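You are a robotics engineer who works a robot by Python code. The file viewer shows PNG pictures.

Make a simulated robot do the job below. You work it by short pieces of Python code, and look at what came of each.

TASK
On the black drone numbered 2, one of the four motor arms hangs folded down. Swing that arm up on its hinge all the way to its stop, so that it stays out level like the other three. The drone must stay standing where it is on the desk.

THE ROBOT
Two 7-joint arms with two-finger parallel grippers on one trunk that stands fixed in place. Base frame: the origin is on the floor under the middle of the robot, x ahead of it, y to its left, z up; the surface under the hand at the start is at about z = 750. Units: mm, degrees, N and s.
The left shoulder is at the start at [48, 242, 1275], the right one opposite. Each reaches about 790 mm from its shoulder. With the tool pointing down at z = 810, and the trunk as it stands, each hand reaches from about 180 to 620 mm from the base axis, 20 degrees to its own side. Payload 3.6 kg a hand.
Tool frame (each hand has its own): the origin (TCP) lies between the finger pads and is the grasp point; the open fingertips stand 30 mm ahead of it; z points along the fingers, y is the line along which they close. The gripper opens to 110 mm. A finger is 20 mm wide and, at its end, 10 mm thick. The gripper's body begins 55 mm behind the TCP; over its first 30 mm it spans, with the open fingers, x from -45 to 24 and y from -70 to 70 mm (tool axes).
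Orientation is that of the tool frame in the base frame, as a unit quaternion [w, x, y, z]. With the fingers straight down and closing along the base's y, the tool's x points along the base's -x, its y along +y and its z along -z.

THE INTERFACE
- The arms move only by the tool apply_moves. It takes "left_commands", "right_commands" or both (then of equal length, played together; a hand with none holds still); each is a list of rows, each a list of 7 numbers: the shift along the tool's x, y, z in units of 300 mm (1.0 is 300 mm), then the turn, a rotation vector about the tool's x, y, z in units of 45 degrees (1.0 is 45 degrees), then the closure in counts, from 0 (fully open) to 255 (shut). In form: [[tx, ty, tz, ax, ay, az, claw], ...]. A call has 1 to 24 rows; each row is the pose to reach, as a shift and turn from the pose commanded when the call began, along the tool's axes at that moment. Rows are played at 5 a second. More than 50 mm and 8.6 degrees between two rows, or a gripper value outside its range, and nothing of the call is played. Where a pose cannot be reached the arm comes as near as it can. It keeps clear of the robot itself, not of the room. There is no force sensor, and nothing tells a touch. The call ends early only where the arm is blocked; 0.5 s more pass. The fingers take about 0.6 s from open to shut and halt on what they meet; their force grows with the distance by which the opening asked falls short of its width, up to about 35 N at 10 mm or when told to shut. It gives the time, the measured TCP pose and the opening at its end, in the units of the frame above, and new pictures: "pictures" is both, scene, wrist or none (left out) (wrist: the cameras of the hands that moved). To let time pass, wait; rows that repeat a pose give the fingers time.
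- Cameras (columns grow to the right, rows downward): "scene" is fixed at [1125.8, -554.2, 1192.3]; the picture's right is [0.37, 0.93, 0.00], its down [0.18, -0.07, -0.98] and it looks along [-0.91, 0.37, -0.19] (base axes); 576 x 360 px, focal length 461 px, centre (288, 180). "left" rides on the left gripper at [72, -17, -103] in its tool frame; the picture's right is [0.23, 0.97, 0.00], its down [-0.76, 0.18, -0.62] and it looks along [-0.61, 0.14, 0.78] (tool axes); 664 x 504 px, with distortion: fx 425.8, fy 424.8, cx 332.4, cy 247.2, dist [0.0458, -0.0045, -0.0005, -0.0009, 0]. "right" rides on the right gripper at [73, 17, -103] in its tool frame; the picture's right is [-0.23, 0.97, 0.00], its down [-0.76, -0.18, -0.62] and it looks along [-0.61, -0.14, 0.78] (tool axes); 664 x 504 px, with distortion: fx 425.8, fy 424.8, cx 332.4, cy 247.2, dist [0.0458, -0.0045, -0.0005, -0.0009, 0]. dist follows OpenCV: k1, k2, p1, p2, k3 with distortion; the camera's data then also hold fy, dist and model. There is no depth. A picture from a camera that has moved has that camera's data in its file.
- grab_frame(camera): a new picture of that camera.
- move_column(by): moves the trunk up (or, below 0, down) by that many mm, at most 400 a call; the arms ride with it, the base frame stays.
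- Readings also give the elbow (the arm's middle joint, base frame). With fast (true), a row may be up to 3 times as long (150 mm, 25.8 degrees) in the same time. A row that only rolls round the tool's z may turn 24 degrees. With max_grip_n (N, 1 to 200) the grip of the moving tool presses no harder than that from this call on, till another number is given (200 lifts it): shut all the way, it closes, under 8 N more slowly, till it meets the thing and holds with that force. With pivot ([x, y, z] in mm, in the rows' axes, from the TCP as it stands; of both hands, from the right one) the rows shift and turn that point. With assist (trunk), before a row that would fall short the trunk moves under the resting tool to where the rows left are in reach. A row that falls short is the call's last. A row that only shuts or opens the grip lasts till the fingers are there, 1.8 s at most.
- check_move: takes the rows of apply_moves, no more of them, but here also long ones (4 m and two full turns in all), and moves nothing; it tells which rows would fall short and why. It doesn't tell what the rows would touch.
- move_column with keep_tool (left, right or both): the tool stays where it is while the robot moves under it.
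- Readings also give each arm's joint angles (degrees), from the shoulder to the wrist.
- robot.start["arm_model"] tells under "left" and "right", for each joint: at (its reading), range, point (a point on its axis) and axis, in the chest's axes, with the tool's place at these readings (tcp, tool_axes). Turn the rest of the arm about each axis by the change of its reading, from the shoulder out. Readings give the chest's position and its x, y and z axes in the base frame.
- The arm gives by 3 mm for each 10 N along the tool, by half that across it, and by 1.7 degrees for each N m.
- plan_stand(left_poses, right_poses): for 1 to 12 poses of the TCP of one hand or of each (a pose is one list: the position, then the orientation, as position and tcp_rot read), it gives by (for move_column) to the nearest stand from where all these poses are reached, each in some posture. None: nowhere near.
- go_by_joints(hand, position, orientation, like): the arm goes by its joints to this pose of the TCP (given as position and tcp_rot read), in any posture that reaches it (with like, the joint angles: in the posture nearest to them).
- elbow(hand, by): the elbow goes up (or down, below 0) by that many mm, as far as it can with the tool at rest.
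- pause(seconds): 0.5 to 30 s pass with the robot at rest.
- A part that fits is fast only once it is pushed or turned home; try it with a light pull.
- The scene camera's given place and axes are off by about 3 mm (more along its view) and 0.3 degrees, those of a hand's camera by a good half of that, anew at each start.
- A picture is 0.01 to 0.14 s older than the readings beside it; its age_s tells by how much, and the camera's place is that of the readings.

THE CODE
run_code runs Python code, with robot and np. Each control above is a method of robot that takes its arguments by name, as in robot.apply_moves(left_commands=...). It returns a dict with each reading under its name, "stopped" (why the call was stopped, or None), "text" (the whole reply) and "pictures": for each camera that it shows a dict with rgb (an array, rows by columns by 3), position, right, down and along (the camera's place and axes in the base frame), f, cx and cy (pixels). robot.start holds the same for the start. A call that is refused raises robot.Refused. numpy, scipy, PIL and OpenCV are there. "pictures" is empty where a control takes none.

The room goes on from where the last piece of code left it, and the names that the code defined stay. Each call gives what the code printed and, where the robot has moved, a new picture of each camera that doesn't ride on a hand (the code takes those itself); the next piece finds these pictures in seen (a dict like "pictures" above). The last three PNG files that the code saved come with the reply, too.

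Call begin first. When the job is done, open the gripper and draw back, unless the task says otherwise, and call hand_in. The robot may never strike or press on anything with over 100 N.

Request:
begin()

```text
The code runs in /workdir/runs/start0.
t: 0.0
left_position: [343.6, -48.5, 1152.5]
left_tcp_rot: [-0.001, 0.0, 1.0, 0.0]
left_opening: 110.0
left_joint angles: [123.8, 2.8, -105.8, 102.8, 141.4, -84.9, 116.0]
left_elbow: [326.1, 228.6, 1418.8]
right_position: [319.0, -394.5, 1193.8]
right_tcp_rot: [0.0, -0.002, 1.0, -0.001]
right_opening: 109.9
right_joint angles: [65.0, 84.1, -35.7, 125.2, 161.2, -146.2, 100.6]
right_elbow: [100.1, -547.3, 1268.8]
trunk travel left (down, up): [-390.0, 373.0]
chest position: [28.3, -0.4, 1277.3]
chest axes: [[0.9968, 0.0004, -0.0795], [-0.0004, 1.0, 0.0002], [0.0795, -0.0002, 0.9968]]
at 0 s; pictures: scene
```

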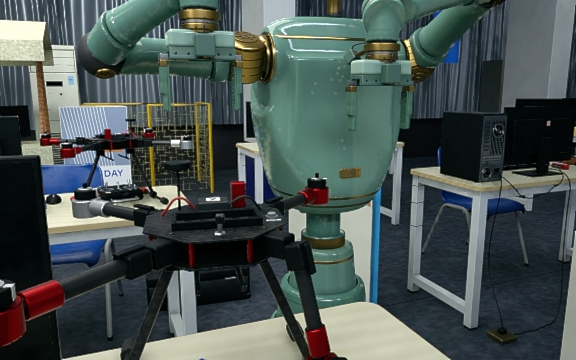

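```python
from PIL import Image
import json
print(robot.start.keys())
print(robot.start['arm_model'])
P={}
for c in ['scene','left','right']:
    r=robot.grab_frame(camera=c)
    p=r['pictures'][c]; P[c]=p
    print(c,{k:v for k,v in p.items() if k!='rgb'})
    im=Image.fromarray(p['rgb'])
    im=im.resize((im.width*2,im.height*2),Image.LANCZOS)
    im.save(f'{c}.png')
print(r['text'])
```

```text
dict_keys(['stopped', 'text', 't', 'left_position', 'left_tcp_rot', 'left_opening', 'left_joint angles', 'left_elbow', 'right_position', 'right_tcp_rot', 'right_opening', 'right_joint angles', 'right_elbow', 'trunk travel left (down, up)', 'chest position', 'chest axes', 'pictures', 'arm_model'])
{'left': {'at': [123.8, 2.78, -105.8, 102.78, 141.45, -84.86, 116.0], 'range': [[-66.0, 170.0], [-23.0, 147.0], [-147.0, 147.0], [2.0, 144.0], [-164.0, 164.0], [-164.0, 164.0], [-172.0, 172.0]], 'point': [[19.5, 174.0, 0.2], [19.5, 242.0, 0.2], [97.2, 246.5, 52.2], [283.9, 229.1, 167.8], [309.0, 136.9, 153.0], [309.4, -48.7, 90.7], [313.7, -48.8, 35.9]], 'axis': [[0.0, -1.0, 0.0002], [-0.5566, 0.0002, 0.8308], [-0.8298, -0.0485, -0.5559], [0.5246, 0.2718, -0.8068], [-0.002, 0.9481, 0.318], [-0.8157, 0.3793, 0.4367], [-0.0794, 0.0002, 0.9968]], 'slides': [False, False, False, False, False, False, False], 'tcp': [324.4, -48.8, -98.7], 'tool_axes': [[-0.9968, -0.0004, -0.0794], [-0.0003, 1.0, -0.0002], [0.0794, -0.0002, -0.9968]]}, 'right': {'at': [65.02, 84.13, -35.71, 125.16, 161.16, -146.24, 100.64], 'range': [[-66.0, 170.0], [-23.0, 147.0], [-147.0, 147.0], [2.0, 144.0], [-164.0, 164.0], [-164.0, 164.0], [-172.0, 172.0]], 'point': [[19.5, -173.4, 0.3], [19.5, -241.4, 0.3], [28.2, -334.5, -3.7], [73.8, -550.0, 1.2], [151.1, -515.5, 47.7], [279.8, -393.7, 131.2], [284.2, -393.8, 76.4]],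 'axis': [[0.0, -1.0, 0.0002], [-0.4219, -0.0002, -0.9066], [0.0928, -0.9948, -0.043], [-0.486, -0.0829, 0.87], [0.657, 0.6218, 0.4263], [0.8881, 0.1612, -0.4305], [0.0803, -0.0017, -0.9968]], 'slides': [False, False, False, False, False, False, False], 'tcp': [295.1, -394.0, -58.2], 'tool_axes': [[-0.9968, -0.0025, -0.0803], [-0.0024, 1.0, -0.0019], [0.0803, -0.0017, -0.9968]]}}
scene {'position': array([1125.8, -554.2, 1192.3]), 'right': array([0.3746, 0.9272, 0.    ]), 'down': array([ 0.1772, -0.0716, -0.9816]), 'along': array([-0.9101,  0.3677, -0.1911]), 'f': 461.1, 'cx': 288.0, 'cy': 180.0, 'age_s': 0.087}
left {'position': array([ 271.9,  -65.5, 1254.8]), 'right': array([-2.278e-01,  9.737e-01,  4.000e-04]), 'down': array([0.7618, 0.178 , 0.623 ]), 'along': array([ 0.6065,  0.1422, -0.7823]), 'f': 425.8, 'cx': 332.4, 'cy': 247.2, 'fy': 424.8, 'dist': array([ 0.0458, -0.0045, -0.0005, -0.0009,  0.    ]), 'model': 'radial', 'age_s': 0.031}
right {'position': array([ 247.5, -377.4, 1296.2]), 'right': array([ 2.240e-01,  9.746e-01, -7.000e-04]), 'down': array([ 0.7624, -0.1748,  0.623 ]), 'along': array([ 0.6071, -0.14  , -0.7822]), 'f': 425.8, 'cx': 332.4, 'cy': 247.2, 'fy': 424.8, 'dist': array([ 0.0458, -0.0045, -0.0005, -0.0009,  0.    ]), 'model': 'radial', 'age_s': 0.035}
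taken
at 0 s; pictures: scene.png, left.png, right.png
```

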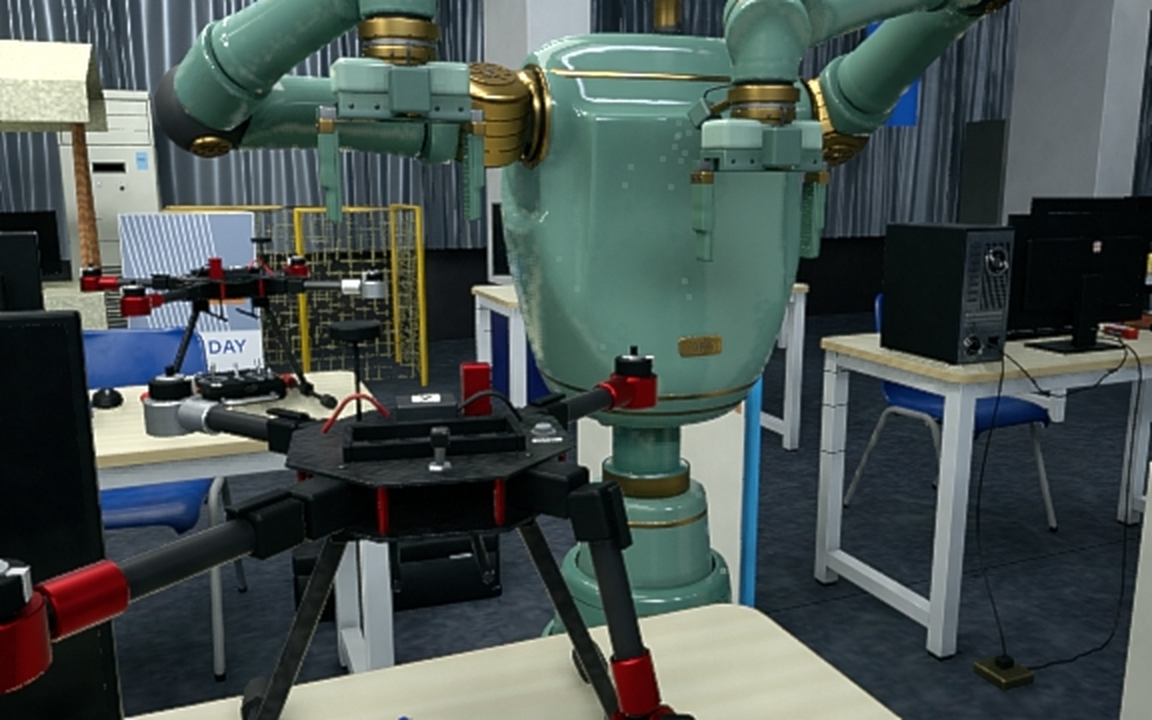

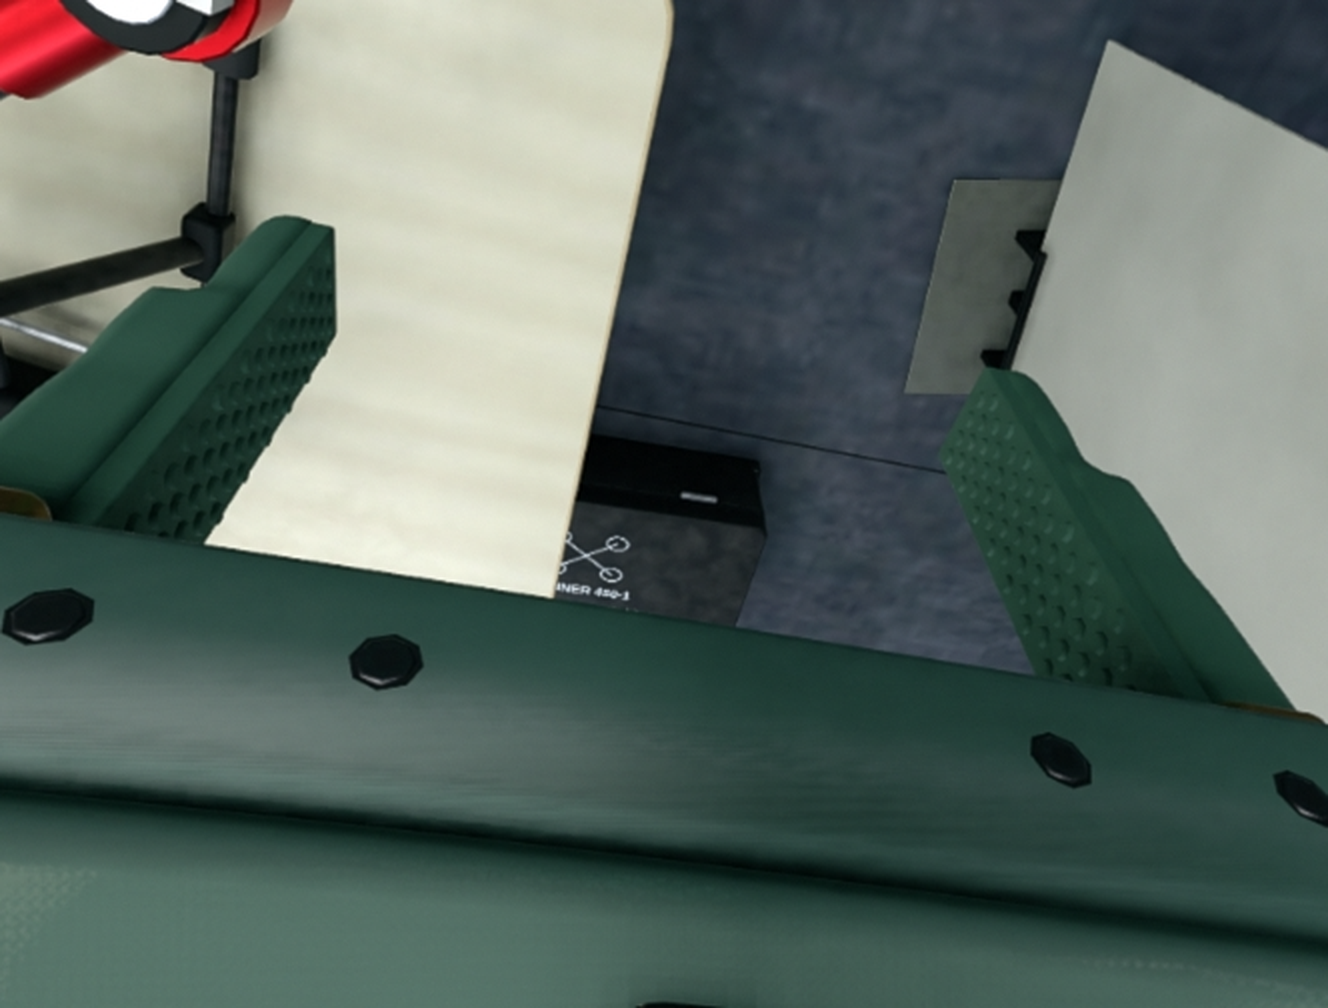

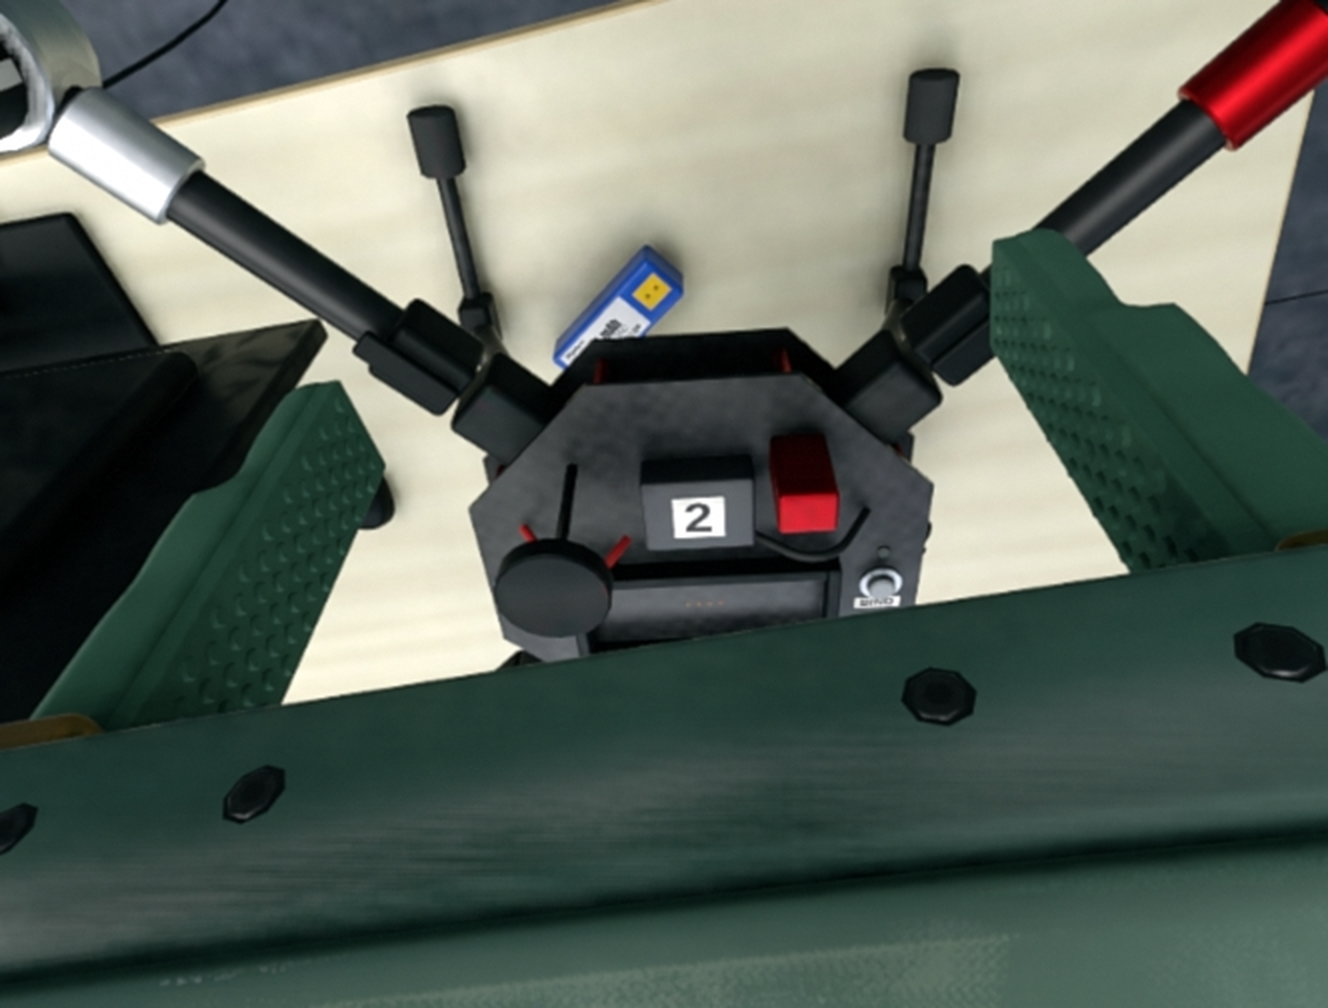

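```python
import cv2
from scipy.spatial.transform import Rotation as R
def ray(p,u,v):
    if 'dist' in p:
        K=np.array([[p['f'],0,p['cx']],[0,p['fy'],p['cy']],[0,0,1]])
        x,y=cv2.undistortPoints(np.array([[[u,v]]],float),K,np.array(p['dist']))[0,0]
    else:
        x=(u-p['cx'])/p['f'];y=(v-p['cy'])/p['f']
    d=x*np.array(p['right'])+y*np.array(p['down'])+np.array(p['along'])
    return np.array(p['position'],float),d/np.linalg.norm(d)
def tri(obs):
    A=np.zeros((3,3));b=np.zeros(3);rs=[]
    for p,u,v in obs:
        o,d=ray(p,u,v);M=np.eye(3)-np.outer(d,d);A+=M;b+=M@o;rs.append((o,d))
    X=np.linalg.solve(A,b)
    return X.round(1),[round(float(np.linalg.norm(np.cross(X-o,d))),1) for o,d in rs]
def onz(p,u,v,z):
    o,d=ray(p,u,v);return (o+d*(z-o[2])/d[2]).round(1)
def proj(p,X):
    X=np.atleast_2d(X)-p['position']
    c=np.stack([X@p['right'],X@p['down'],X@p['along']],1)
    if 'dist' in p:
        K=np.array([[p['f'],0,p['cx']],[0,p['fy'],p['cy']],[0,0,1]])
        return cv2.projectPoints(c,np.zeros(3),np.zeros(3),K,np.array(p['dist']))[0][:,0]
    return c[:,:2]/c[:,2:]*p['f']+[p['cx'],p['cy']]
def crop(p,box,s,name):
    im=Image.fromarray(p['rgb']).crop(box);im=im.resize((int(im.width*s),int(im.height*s)),Image.BICUBIC);im.save(name)
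S=P['scene'];Rr=P['right'];L=P['left']
print('label',tri([(S,213,199),(Rr,349,258.5)]))
print('gps',tri([(S,178,163),(Rr,277,296)]))
print('bind',tri([(S,272,213),(Rr,440,293)]))
print('red top',tri([(S,238,182),(Rr,403,256)]))
print('red sleeve left arm inner',tri([(S,303,197),(Rr,604,61)]))
print('silver sleeve inner',tri([(S,104,208),(Rr,92,96)]))
crop(S,(200,160,400,360),5,'a.png')
crop(S,(0,140,220,360),5,'b.png')
```

```text
label (array([ 466.2, -410.9, 1033.9]), [3.1, 3.1])
gps (array([ 442.3, -457. , 1088.1]), [4.2, 4.2])
bind (array([ 534.7, -341.9, 1022. ]), [2.3, 2.3])
red top (array([ 456.3, -369. , 1054.1]), [2.9, 2.9])
red sleeve left arm inner (array([ 368.1, -220.5,  998. ]), [2.5, 2.5])
silver sleeve inner (array([ 312.3, -560.3,  998.4]), [1.1, 1.1])
at 0 s; pictures: a.png, b.png
```

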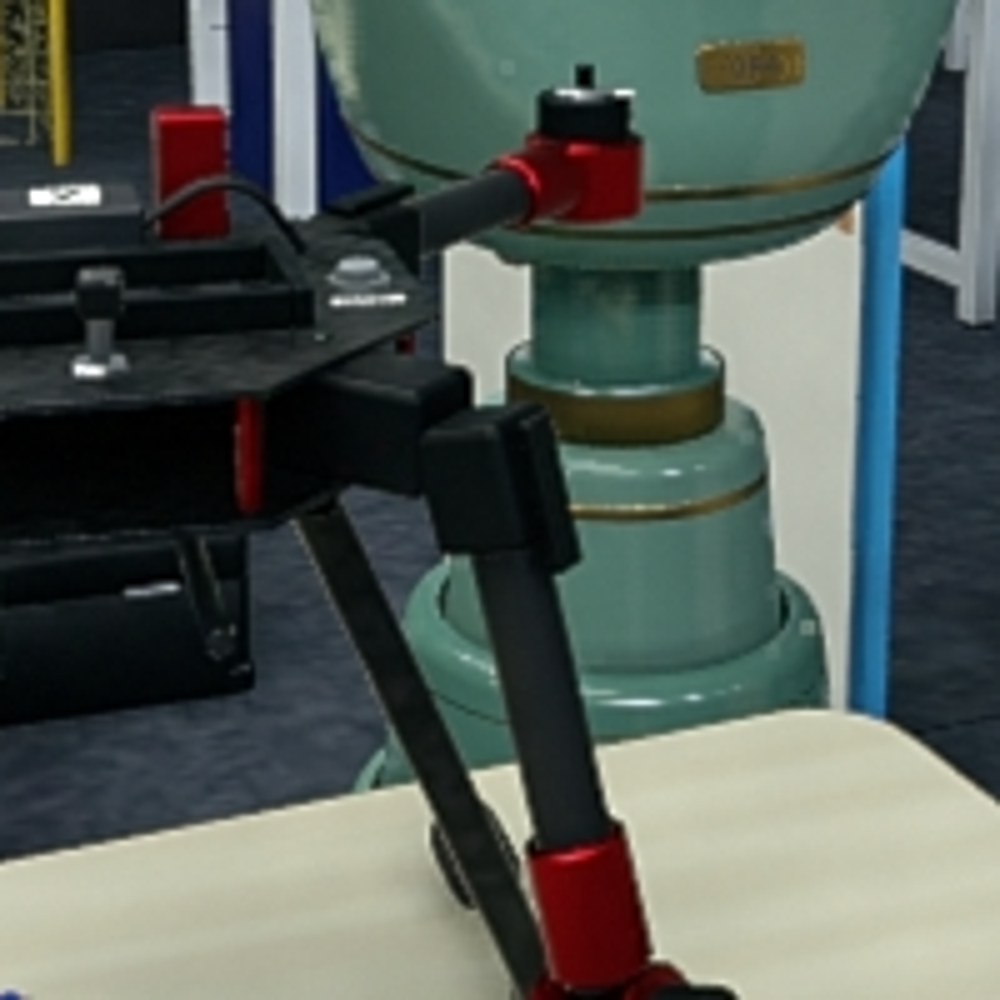

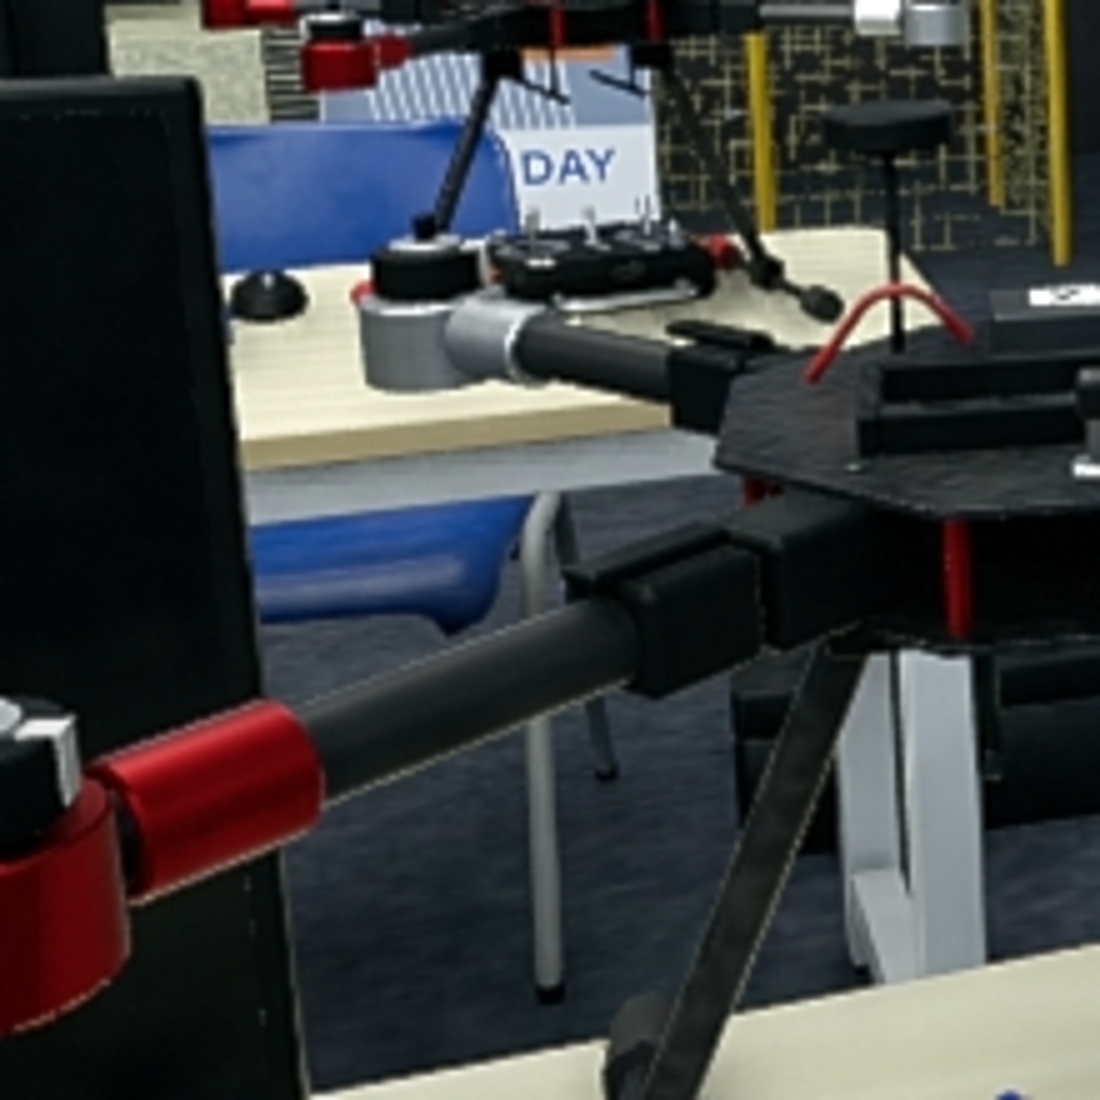

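```python
from scipy.spatial.transform import Slerp
def q2R(q): return R.from_quat([q[1],q[2],q[3],q[0]])
def R2q(r):
    q=r.as_quat(); return [float(q[3]),float(q[0]),float(q[1]),float(q[2])]
last=robot.start
cmd={h:[np.array(last[h+'_position'],float),q2R(last[h+'_tcp_rot']),0] for h in ['left','right']}
def frame(z,x):
    z=np.array(z,float);z/=np.linalg.norm(z);x=np.array(x,float);x-=z*(x@z);x/=np.linalg.norm(x)
    return R.from_matrix(np.stack([x,np.cross(z,x),z],1))
def row(h,p,r,g):
    p0,r0,_=cmd[h]
    return list(r0.inv().apply(np.array(p)-p0)/300)+list(np.degrees((r0.inv()*r).as_rotvec())/45)+[g]
def interp(h,p,r,g=None,step=30,ast=6):
    p0,r0,g0=cmd[h]; p=np.array(p,float)
    if r is None: r=r0
    if g is None: g=g0
    n=int(max(1,np.ceil(np.linalg.norm(p-p0)/step),np.ceil(np.degrees((r0.inv()*r).magnitude())/ast)))
    sl=Slerp([0,1],R.concatenate([r0,r]))
    return [(p0+(p-p0)*t,sl(t),g) for t in np.arange(1,n+1)/n]
def show(r,hs=('left','right')):
    print('t',r['t'],'stopped',r['stopped'],'chest',r.get('chest position'))
    for h in hs:
        if h+'_position' in r:
            e=np.array(r[h+'_position'])-cmd[h][0]
            print(' ',h,r[h+'_position'],'err',e.round(1),'rot err',np.degrees((q2R(r[h+'_tcp_rot'])*cmd[h][1].inv()).as_rotvec()).round(1),'open',r[h+'_opening'],'q',r[h+'_joint angles'],'elbow',r[h+'_elbow'])
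def sync(h,r=None):
    r=r or last
    cmd[h][0]=np.array(r[h+'_position'],float);cmd[h][1]=q2R(r[h+'_tcp_rot'])
def play(h,poses,**kw):
    global last
    for i in range(0,len(poses),24):
        ch=poses[i:i+24]
        r=robot.apply_moves(**{h+'_commands':[row(h,*x) for x in ch]},**kw)
        last=r
        cmd[h]=[np.array(ch[-1][0],float),ch[-1][1],ch[-1][2]]
        if r['stopped']:
            print(r['text']); show(r,[h]); sync(h); return r
    show(r,[h]); return r
def move(h,p,r=None,g=None,step=30,ast=6,**kw):
    return play(h,interp(h,p,r,g,step,ast),**kw)
def check(h,poses):
    if len(poses)>24: poses=[poses[int(i)] for i in np.linspace(0,len(poses)-1,24).round()]
    r=robot.check_move(**{h+'_commands':[row(h,*x) for x in poses]}); print(r['text']); return r
def snap(c,name=None,s=2,rot=False,gamma=1.0):
    p=robot.grab_frame(camera=c)['pictures'][c]
    a=(255*(p['rgb']/255.)**gamma).astype(np.uint8)
    im=Image.fromarray(a);im=im.resize((int(im.width*s),int(im.height*s)),Image.BICUBIC)
    if rot: im=im.rotate(180)
    im.save((name or c)+'.png'); P[name or c]=p; return p
def yp(yaw,pitch):
    # tool down, camera behind; pitch forward towards heading yaw
    return R.from_euler('z',yaw,degrees=True)*R.from_euler('y',-pitch,degrees=True)*frame([0,0,-1],[-1,0,0])
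tg=interp('left',[560,-60,1100],yp(-75,30))
check('left',tg)
```

```text
every row is in reach
at 0 s; pictures: scene
```

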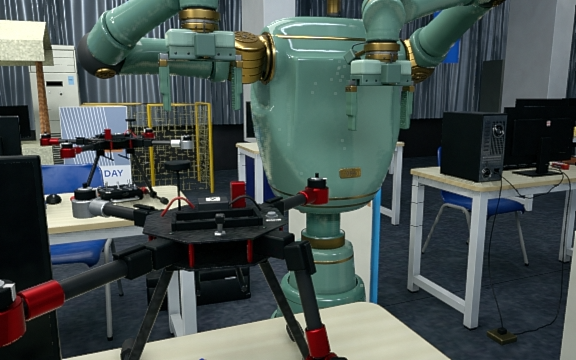

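```python
for z in [0,400,750,900,1000,1100]:
    print(z,onz(L,554,20,z),onz(L,506,182,z),onz(L,663,75,z),onz(L,477,90,z),onz(L,452,196,z))
print('desk',onz(L,336,10,750),onz(L,277,298,750),onz(S,370,302,750),onz(S,450,359,750),onz(S,65,358,750))
print(ray(S,563,359),ray(S,575,283))
print('skid',onz(Rr,217,70,760),onz(Rr,466,52,760),onz(Rr,186,250,760),onz(Rr,240,158,760),onz(Rr,454,145,760))
print('monitor',tri([(S,40,155),(Rr,160,160)]))
```

```text
0 [376.4 552.    0. ] [841.9 663.    0. ] [436.9 920.4   0. ] [583.8 436.8  -0. ] [932.7 510.5   0. ]
400 [343.1 355.1 400. ] [660.2 430.8 400. ] [384.3 606.1 400. ] [484.4 276.7 400. ] [722.1 326.9 400. ]
750 [314.  182.9 750. ] [501.2 227.6 750. ] [338.3 331.1 750. ] [397.4 136.6 750. ] [537.7 166.2 750. ]
900 [301.5 109.1 900. ] [433.1 140.5 900. ] [318.5 213.3 900. ] [360.1  76.5 900. ] [458.8  97.4 900. ]
1000 [ 293.1   59.9 1000. ] [ 387.6   82.4 1000. ] [ 305.4  134.7 1000. ] [ 335.2   36.5 1000. ] [ 406.1   51.5 1000. ]
1100 [ 284.8   10.7 1100. ] [ 342.2   24.4 1100. ] [ 292.3   56.1 1100. ] [ 310.4   -3.5 1100. ] [ 353.4    5.6 1100. ]
desk [355.  -41.9 750. ] [790.3 -39.1 750. ] [344.3 -50.3 750. ] [577.2 -39.6 750. ] [ 332.1 -638.3  750. ]
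(array([1125.8, -554.2, 1192.3]), array([-0.50343765,  0.72748568, -0.4661707 ])) (array([1125.8, -554.2, 1192.3]), array([-0.53162398,  0.77473383, -0.34229144]))
skid [ 367.7 -547.1  760. ] [ 414.1 -255.9  760. ] [ 616.7 -704.3  760. ] [ 482.3 -561.9  760. ] [ 528.7 -274.6  760. ]
monitor (array([ 356. , -581.6, 1064.4]), [68.4, 68.4])
at 0 s; pictures: none, as the robot has not moved
```

```python
play('left',tg)
snap('left','L1',rot=True,gamma=0.7);
```

```text
t 3.3 stopped None chest [28.4, -0.5, 1277.3]
  left [562.3, -61.2, 1099.5] err [ 2.3 -1.2 -0.5] rot err [ 0.   0.  -0.1] open 110.0 q [88.9, 8.2, -82.1, 66.6, 113.5, -77.7, 2.8] elbow [359.9, 260.9, 1248.4]
at 3 s; pictures: scene, L1.png
```

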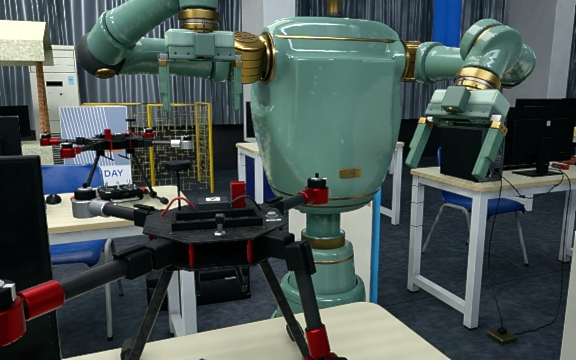

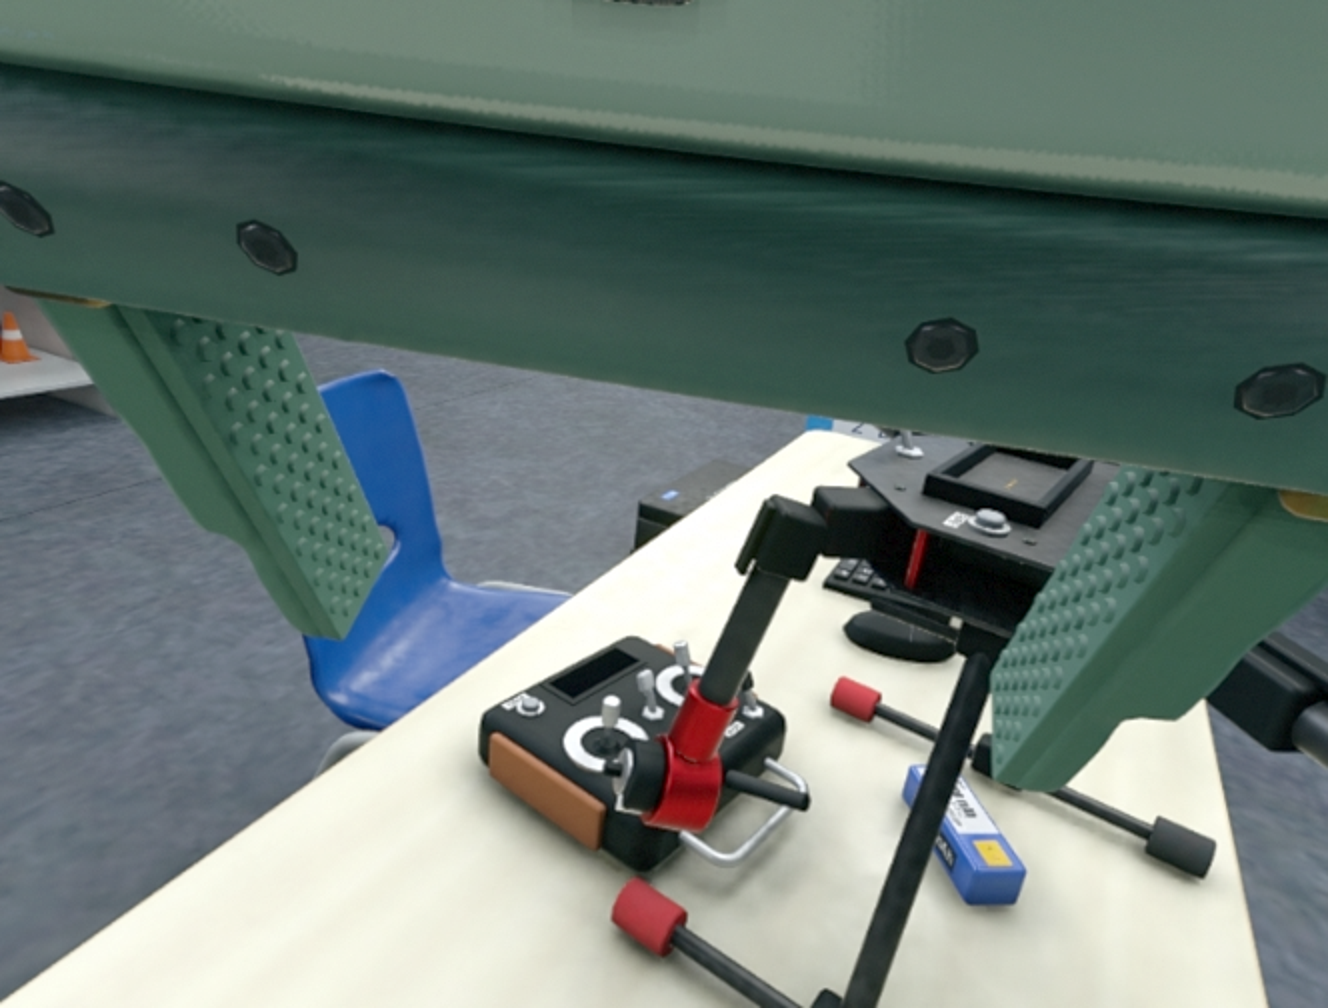

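```python
def cropr(p,box,s,name,gamma=0.6,grid=10):
    # crop in raw pixel coords, shown rotated 180 with tick labels in raw coords
    from PIL import ImageDraw
    a=(255*(p['rgb']/255.)**gamma).astype(np.uint8)
    im=Image.fromarray(a).crop(box);im=im.resize((int(im.width*s),int(im.height*s)),Image.BICUBIC)
    rot='dist' in p and p['down'][2]>0
    if rot: im=im.rotate(180)
    d=ImageDraw.Draw(im)
    for u in range((box[0]//grid+1)*grid,box[2],grid):
        x=(u-box[0]+.5)*s; x=im.width-x if rot else x
        d.line([(x,0),(x,8)],fill='yellow');d.text((x-8,10),str(u),fill='yellow')
    for v in range((box[1]//grid+1)*grid,box[3],grid):
        y=(v-box[1]+.5)*s; y=im.height-y if rot else y
        d.line([(0,y),(8,y)],fill='yellow');d.text((10,y-5),str(v),fill='yellow')
    im.save(name)
L1=P['L1']
def rr(X,Y): return (663.5-X/2,503.5-Y/2)
print('bind',tri([(S,272,213),(Rr,440,293),(L1,*rr(990,516))]))
print('sleeve top',tri([(S,315,330),(L1,*rr(716,694))]))
print('block bottom',tri([(S,301,269),(L1,*rr(775,570))]))
cropr(L1,(190,70,380,280),5,'a.png')
tg=interp('left',[555,-150,1060],yp(-62,38))
check('left',tg)
```

```text
bind (array([ 530.4, -342. , 1024.2]), [4.4, 2.4, 3.2])
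sleeve top (array([ 636.8, -323.2,  895.8]), [4.4, 4.4])
block bottom (array([ 618.6, -333.4,  971.9]), [2.8, 2.8])
every row is in reach
at 3 s; pictures: scene, a.png
```

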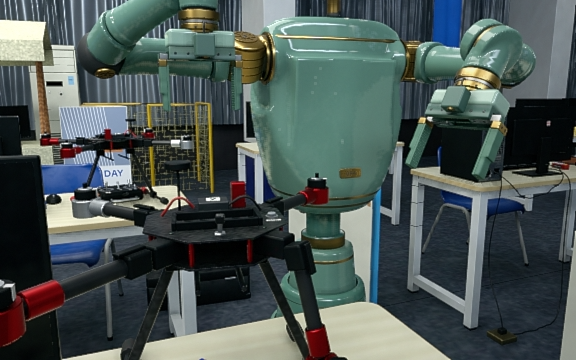

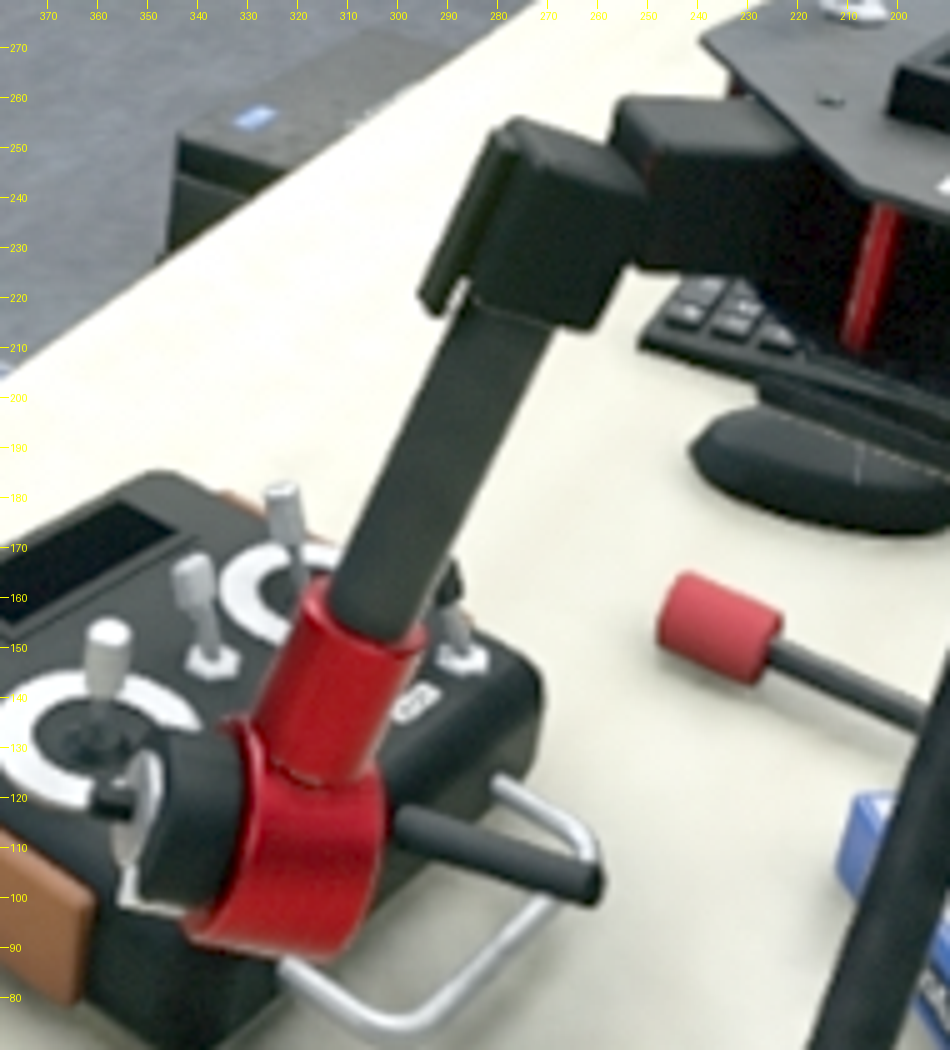

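```python
play('left',tg)
L2=snap('left','L2',rot=True,gamma=0.7)
cropr(L2,(190,20,420,280),4,'a.png')
```

```text
t 4.7 stopped None chest [28.4, 0.1, 1277.3]
  left [556.6, -149.0, 1061.3] err [1.6 1.  1.3] rot err [ 0.2 -0.1  0. ] open 110.0 q [84.1, -1.7, -86.2, 63.9, 92.1, -59.8, 20.3] elbow [354.7, 204.8, 1221.8]
at 5 s; pictures: scene, L2.png, a.png
```

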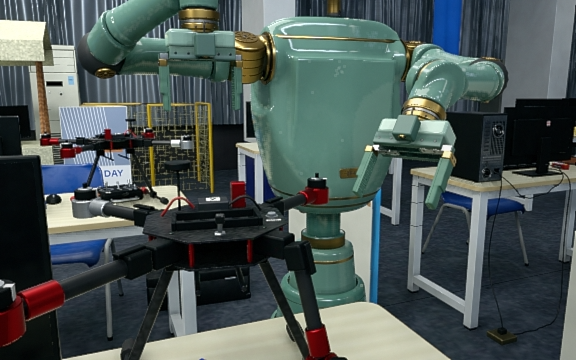

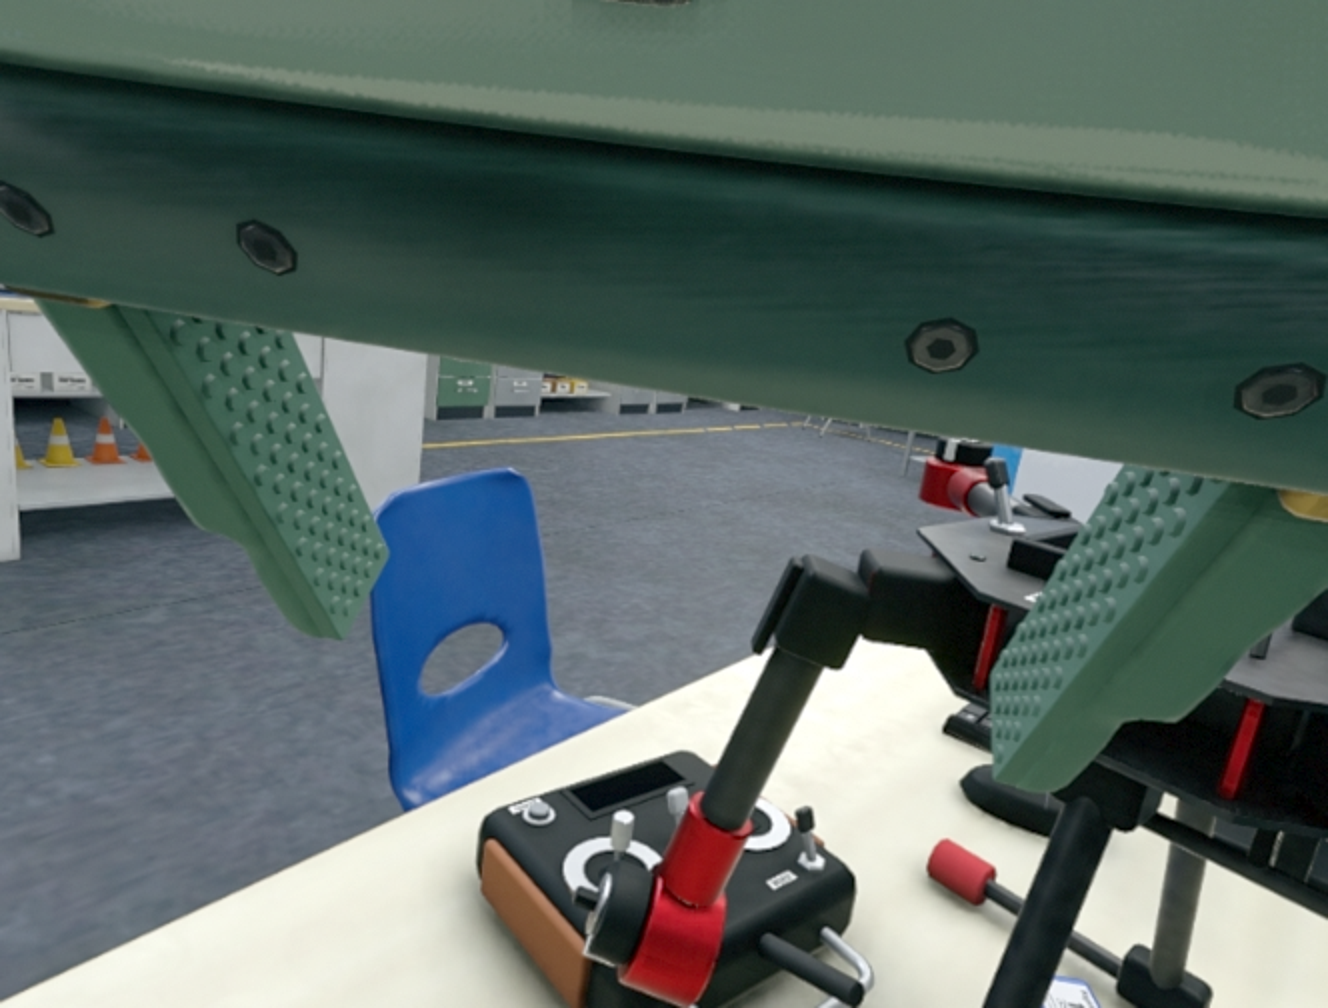

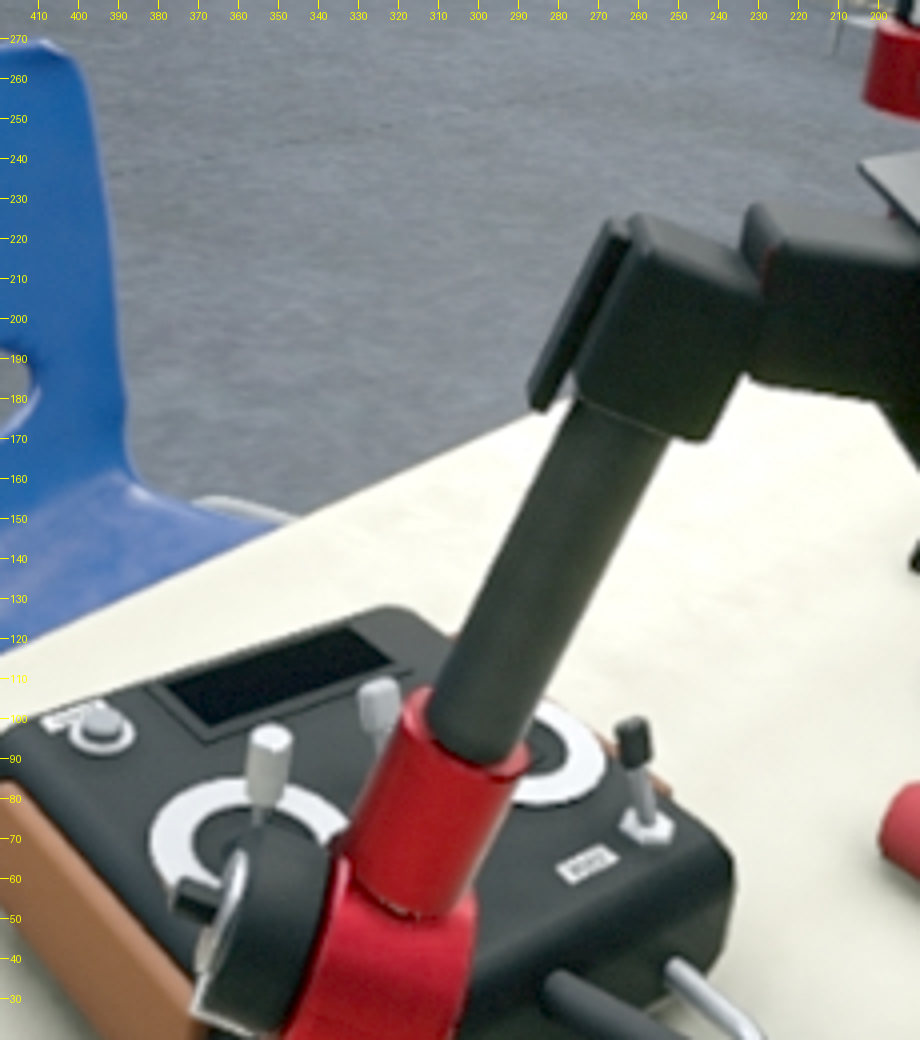

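```python
cropr(Rr,(160,130,300,250),7,'a.png',gamma=0.5)
tg=interp('right',[600,-370,1190],yp(20,-15))
check('right',tg)
```

```text
right hand would fall short: row 10 (row 10: the arm is stretched; short by 13.0 mm and 1.0 degrees; no clear posture reaches the last pose from here; it does with the tool turned by [10.0, -28.0, 0.0] degrees about the base axes; with assist the robot looks for a place from which the rows are in reach)
at 5 s; pictures: scene, a.png
```

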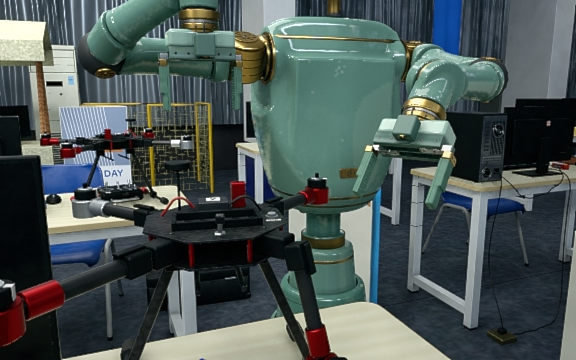

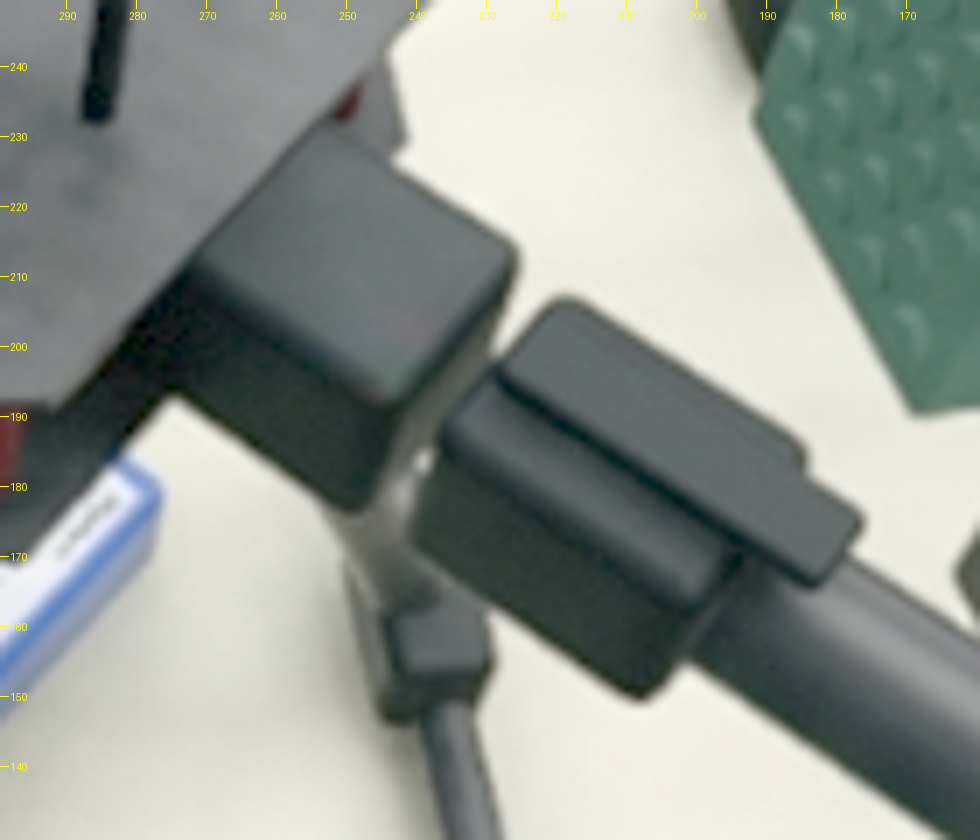

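```python
tg=interp('right',[555,-375,1170],yp(15,0))
r=check('right',tg)
if 'every row' in r['text']:
    play('right',tg)
    R2=snap('right','R2',rot=True,gamma=0.6)
```

```text
every row is in reach
t 6.9 stopped None chest [29.0, -0.3, 1275.5]
  right [555.9, -376.7, 1170.5] err [ 0.9 -1.7  0.5] rot err [-0.   0.2  0.1] open 109.9 q [89.0, 44.0, -61.5, 67.1, 133.3, -144.3, 61.8] elbow [290.3, -440.4, 1267.0]
at 7 s; pictures: scene, R2.png
```

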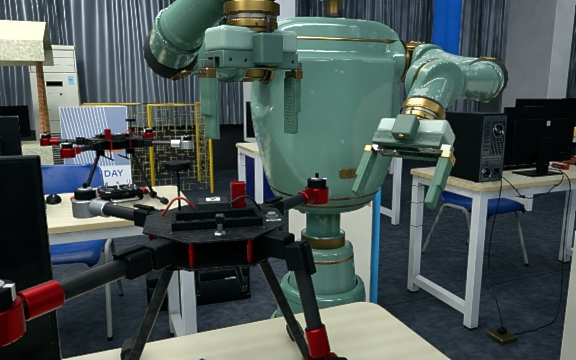

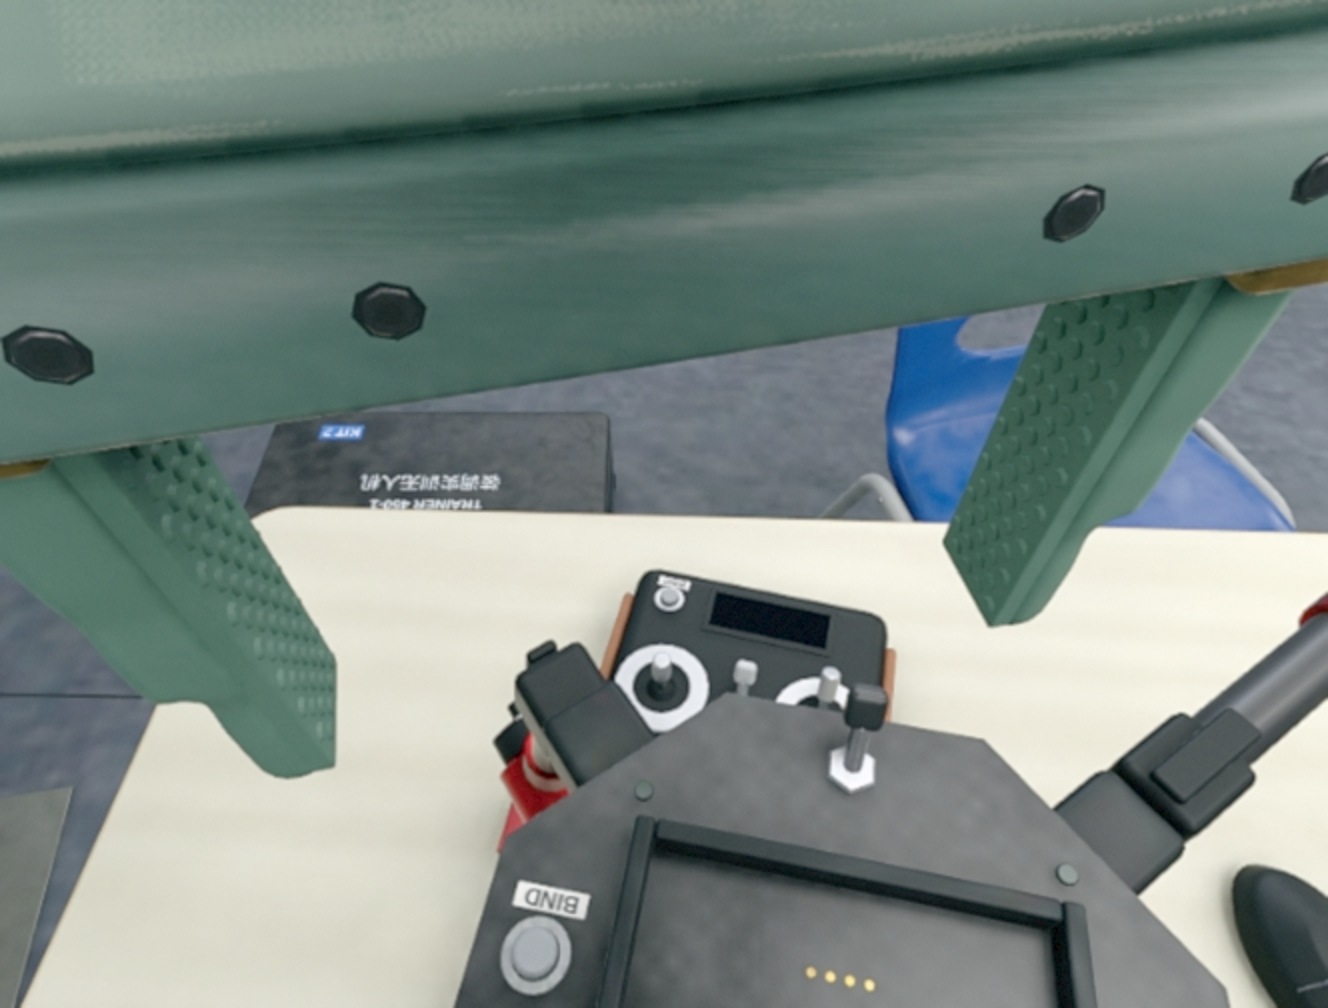

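```python
print('nut',tri([(R2,*rr(852,770)),(L2,*rr(1007,526)),(L1,*rr(908,451)),(S,220,233.5)]))
print('bind',tri([(R2,*rr(536,952)),(Rr,440,293),(L1,*rr(990,514))]))
print('screw',tri([(R2,*rr(644,790)),(L2,*rr(978,557)),(L1,*rr(899,488))]))
print('corner',tri([(R2,*rr(727,692)),(L2,*rr(917,529)),(L1,*rr(847,463))]))
print('corner2',tri([(R2,*rr(502,838)),(L1,*rr(913,524))]))
print('shaft',tri([(R2,*rr(511,707)),(L2,376,55.5),(L1,361,120)]))
print('sleeve top',tri([(L2,300,96),(L1,305,156.5),(S,315,330)]))
print('rc bind',tri([(R2,*rr(669,597)),(L2,394,98.5),(L1,*rr(529,704))]))
print('rc stick',tri([(R2,*rr(660,659)),(L2,352,95),(L1,358,153)]))
cropr(R2,(330,70,430,200),8,'a.png',gamma=0.6)
cropr(R2,(0,40,160,220),6,'b.png',gamma=0.6)
cropr(L2,(190,150,300,240),9,'c.png',gamma=0.45)
```

```text
nut (array([ 582.6, -430.4, 1021.2]), [3.1, 2.1, 2.3, 5.6])
bind (array([ 529.6, -344.7, 1026.5]), [1.6, 0.7, 1.1])
screw (array([ 574. , -370.8, 1020.3]), [2.3, 0.9, 1.4])
corner (array([ 607.3, -396.2, 1018.7]), [2.6, 0.7, 1.9])
corner2 (array([ 559.7, -330. , 1018.7]), [2.1, 2.1])
shaft (array([ 679.6, -292.2,  851.4]), [1.8, 1.5, 1.4])
sleeve top (array([ 635.5, -324.3,  896.2]), [2.9, 3.2, 6.0])
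rc bind (array([ 781.6, -374.2,  803.1]), [2.5, 1.6, 1.2])
rc stick (array([ 718.7, -370.4,  833.7]), [3.2, 1.8, 1.7])
at 7 s; pictures: a.png, b.png, c.png
```

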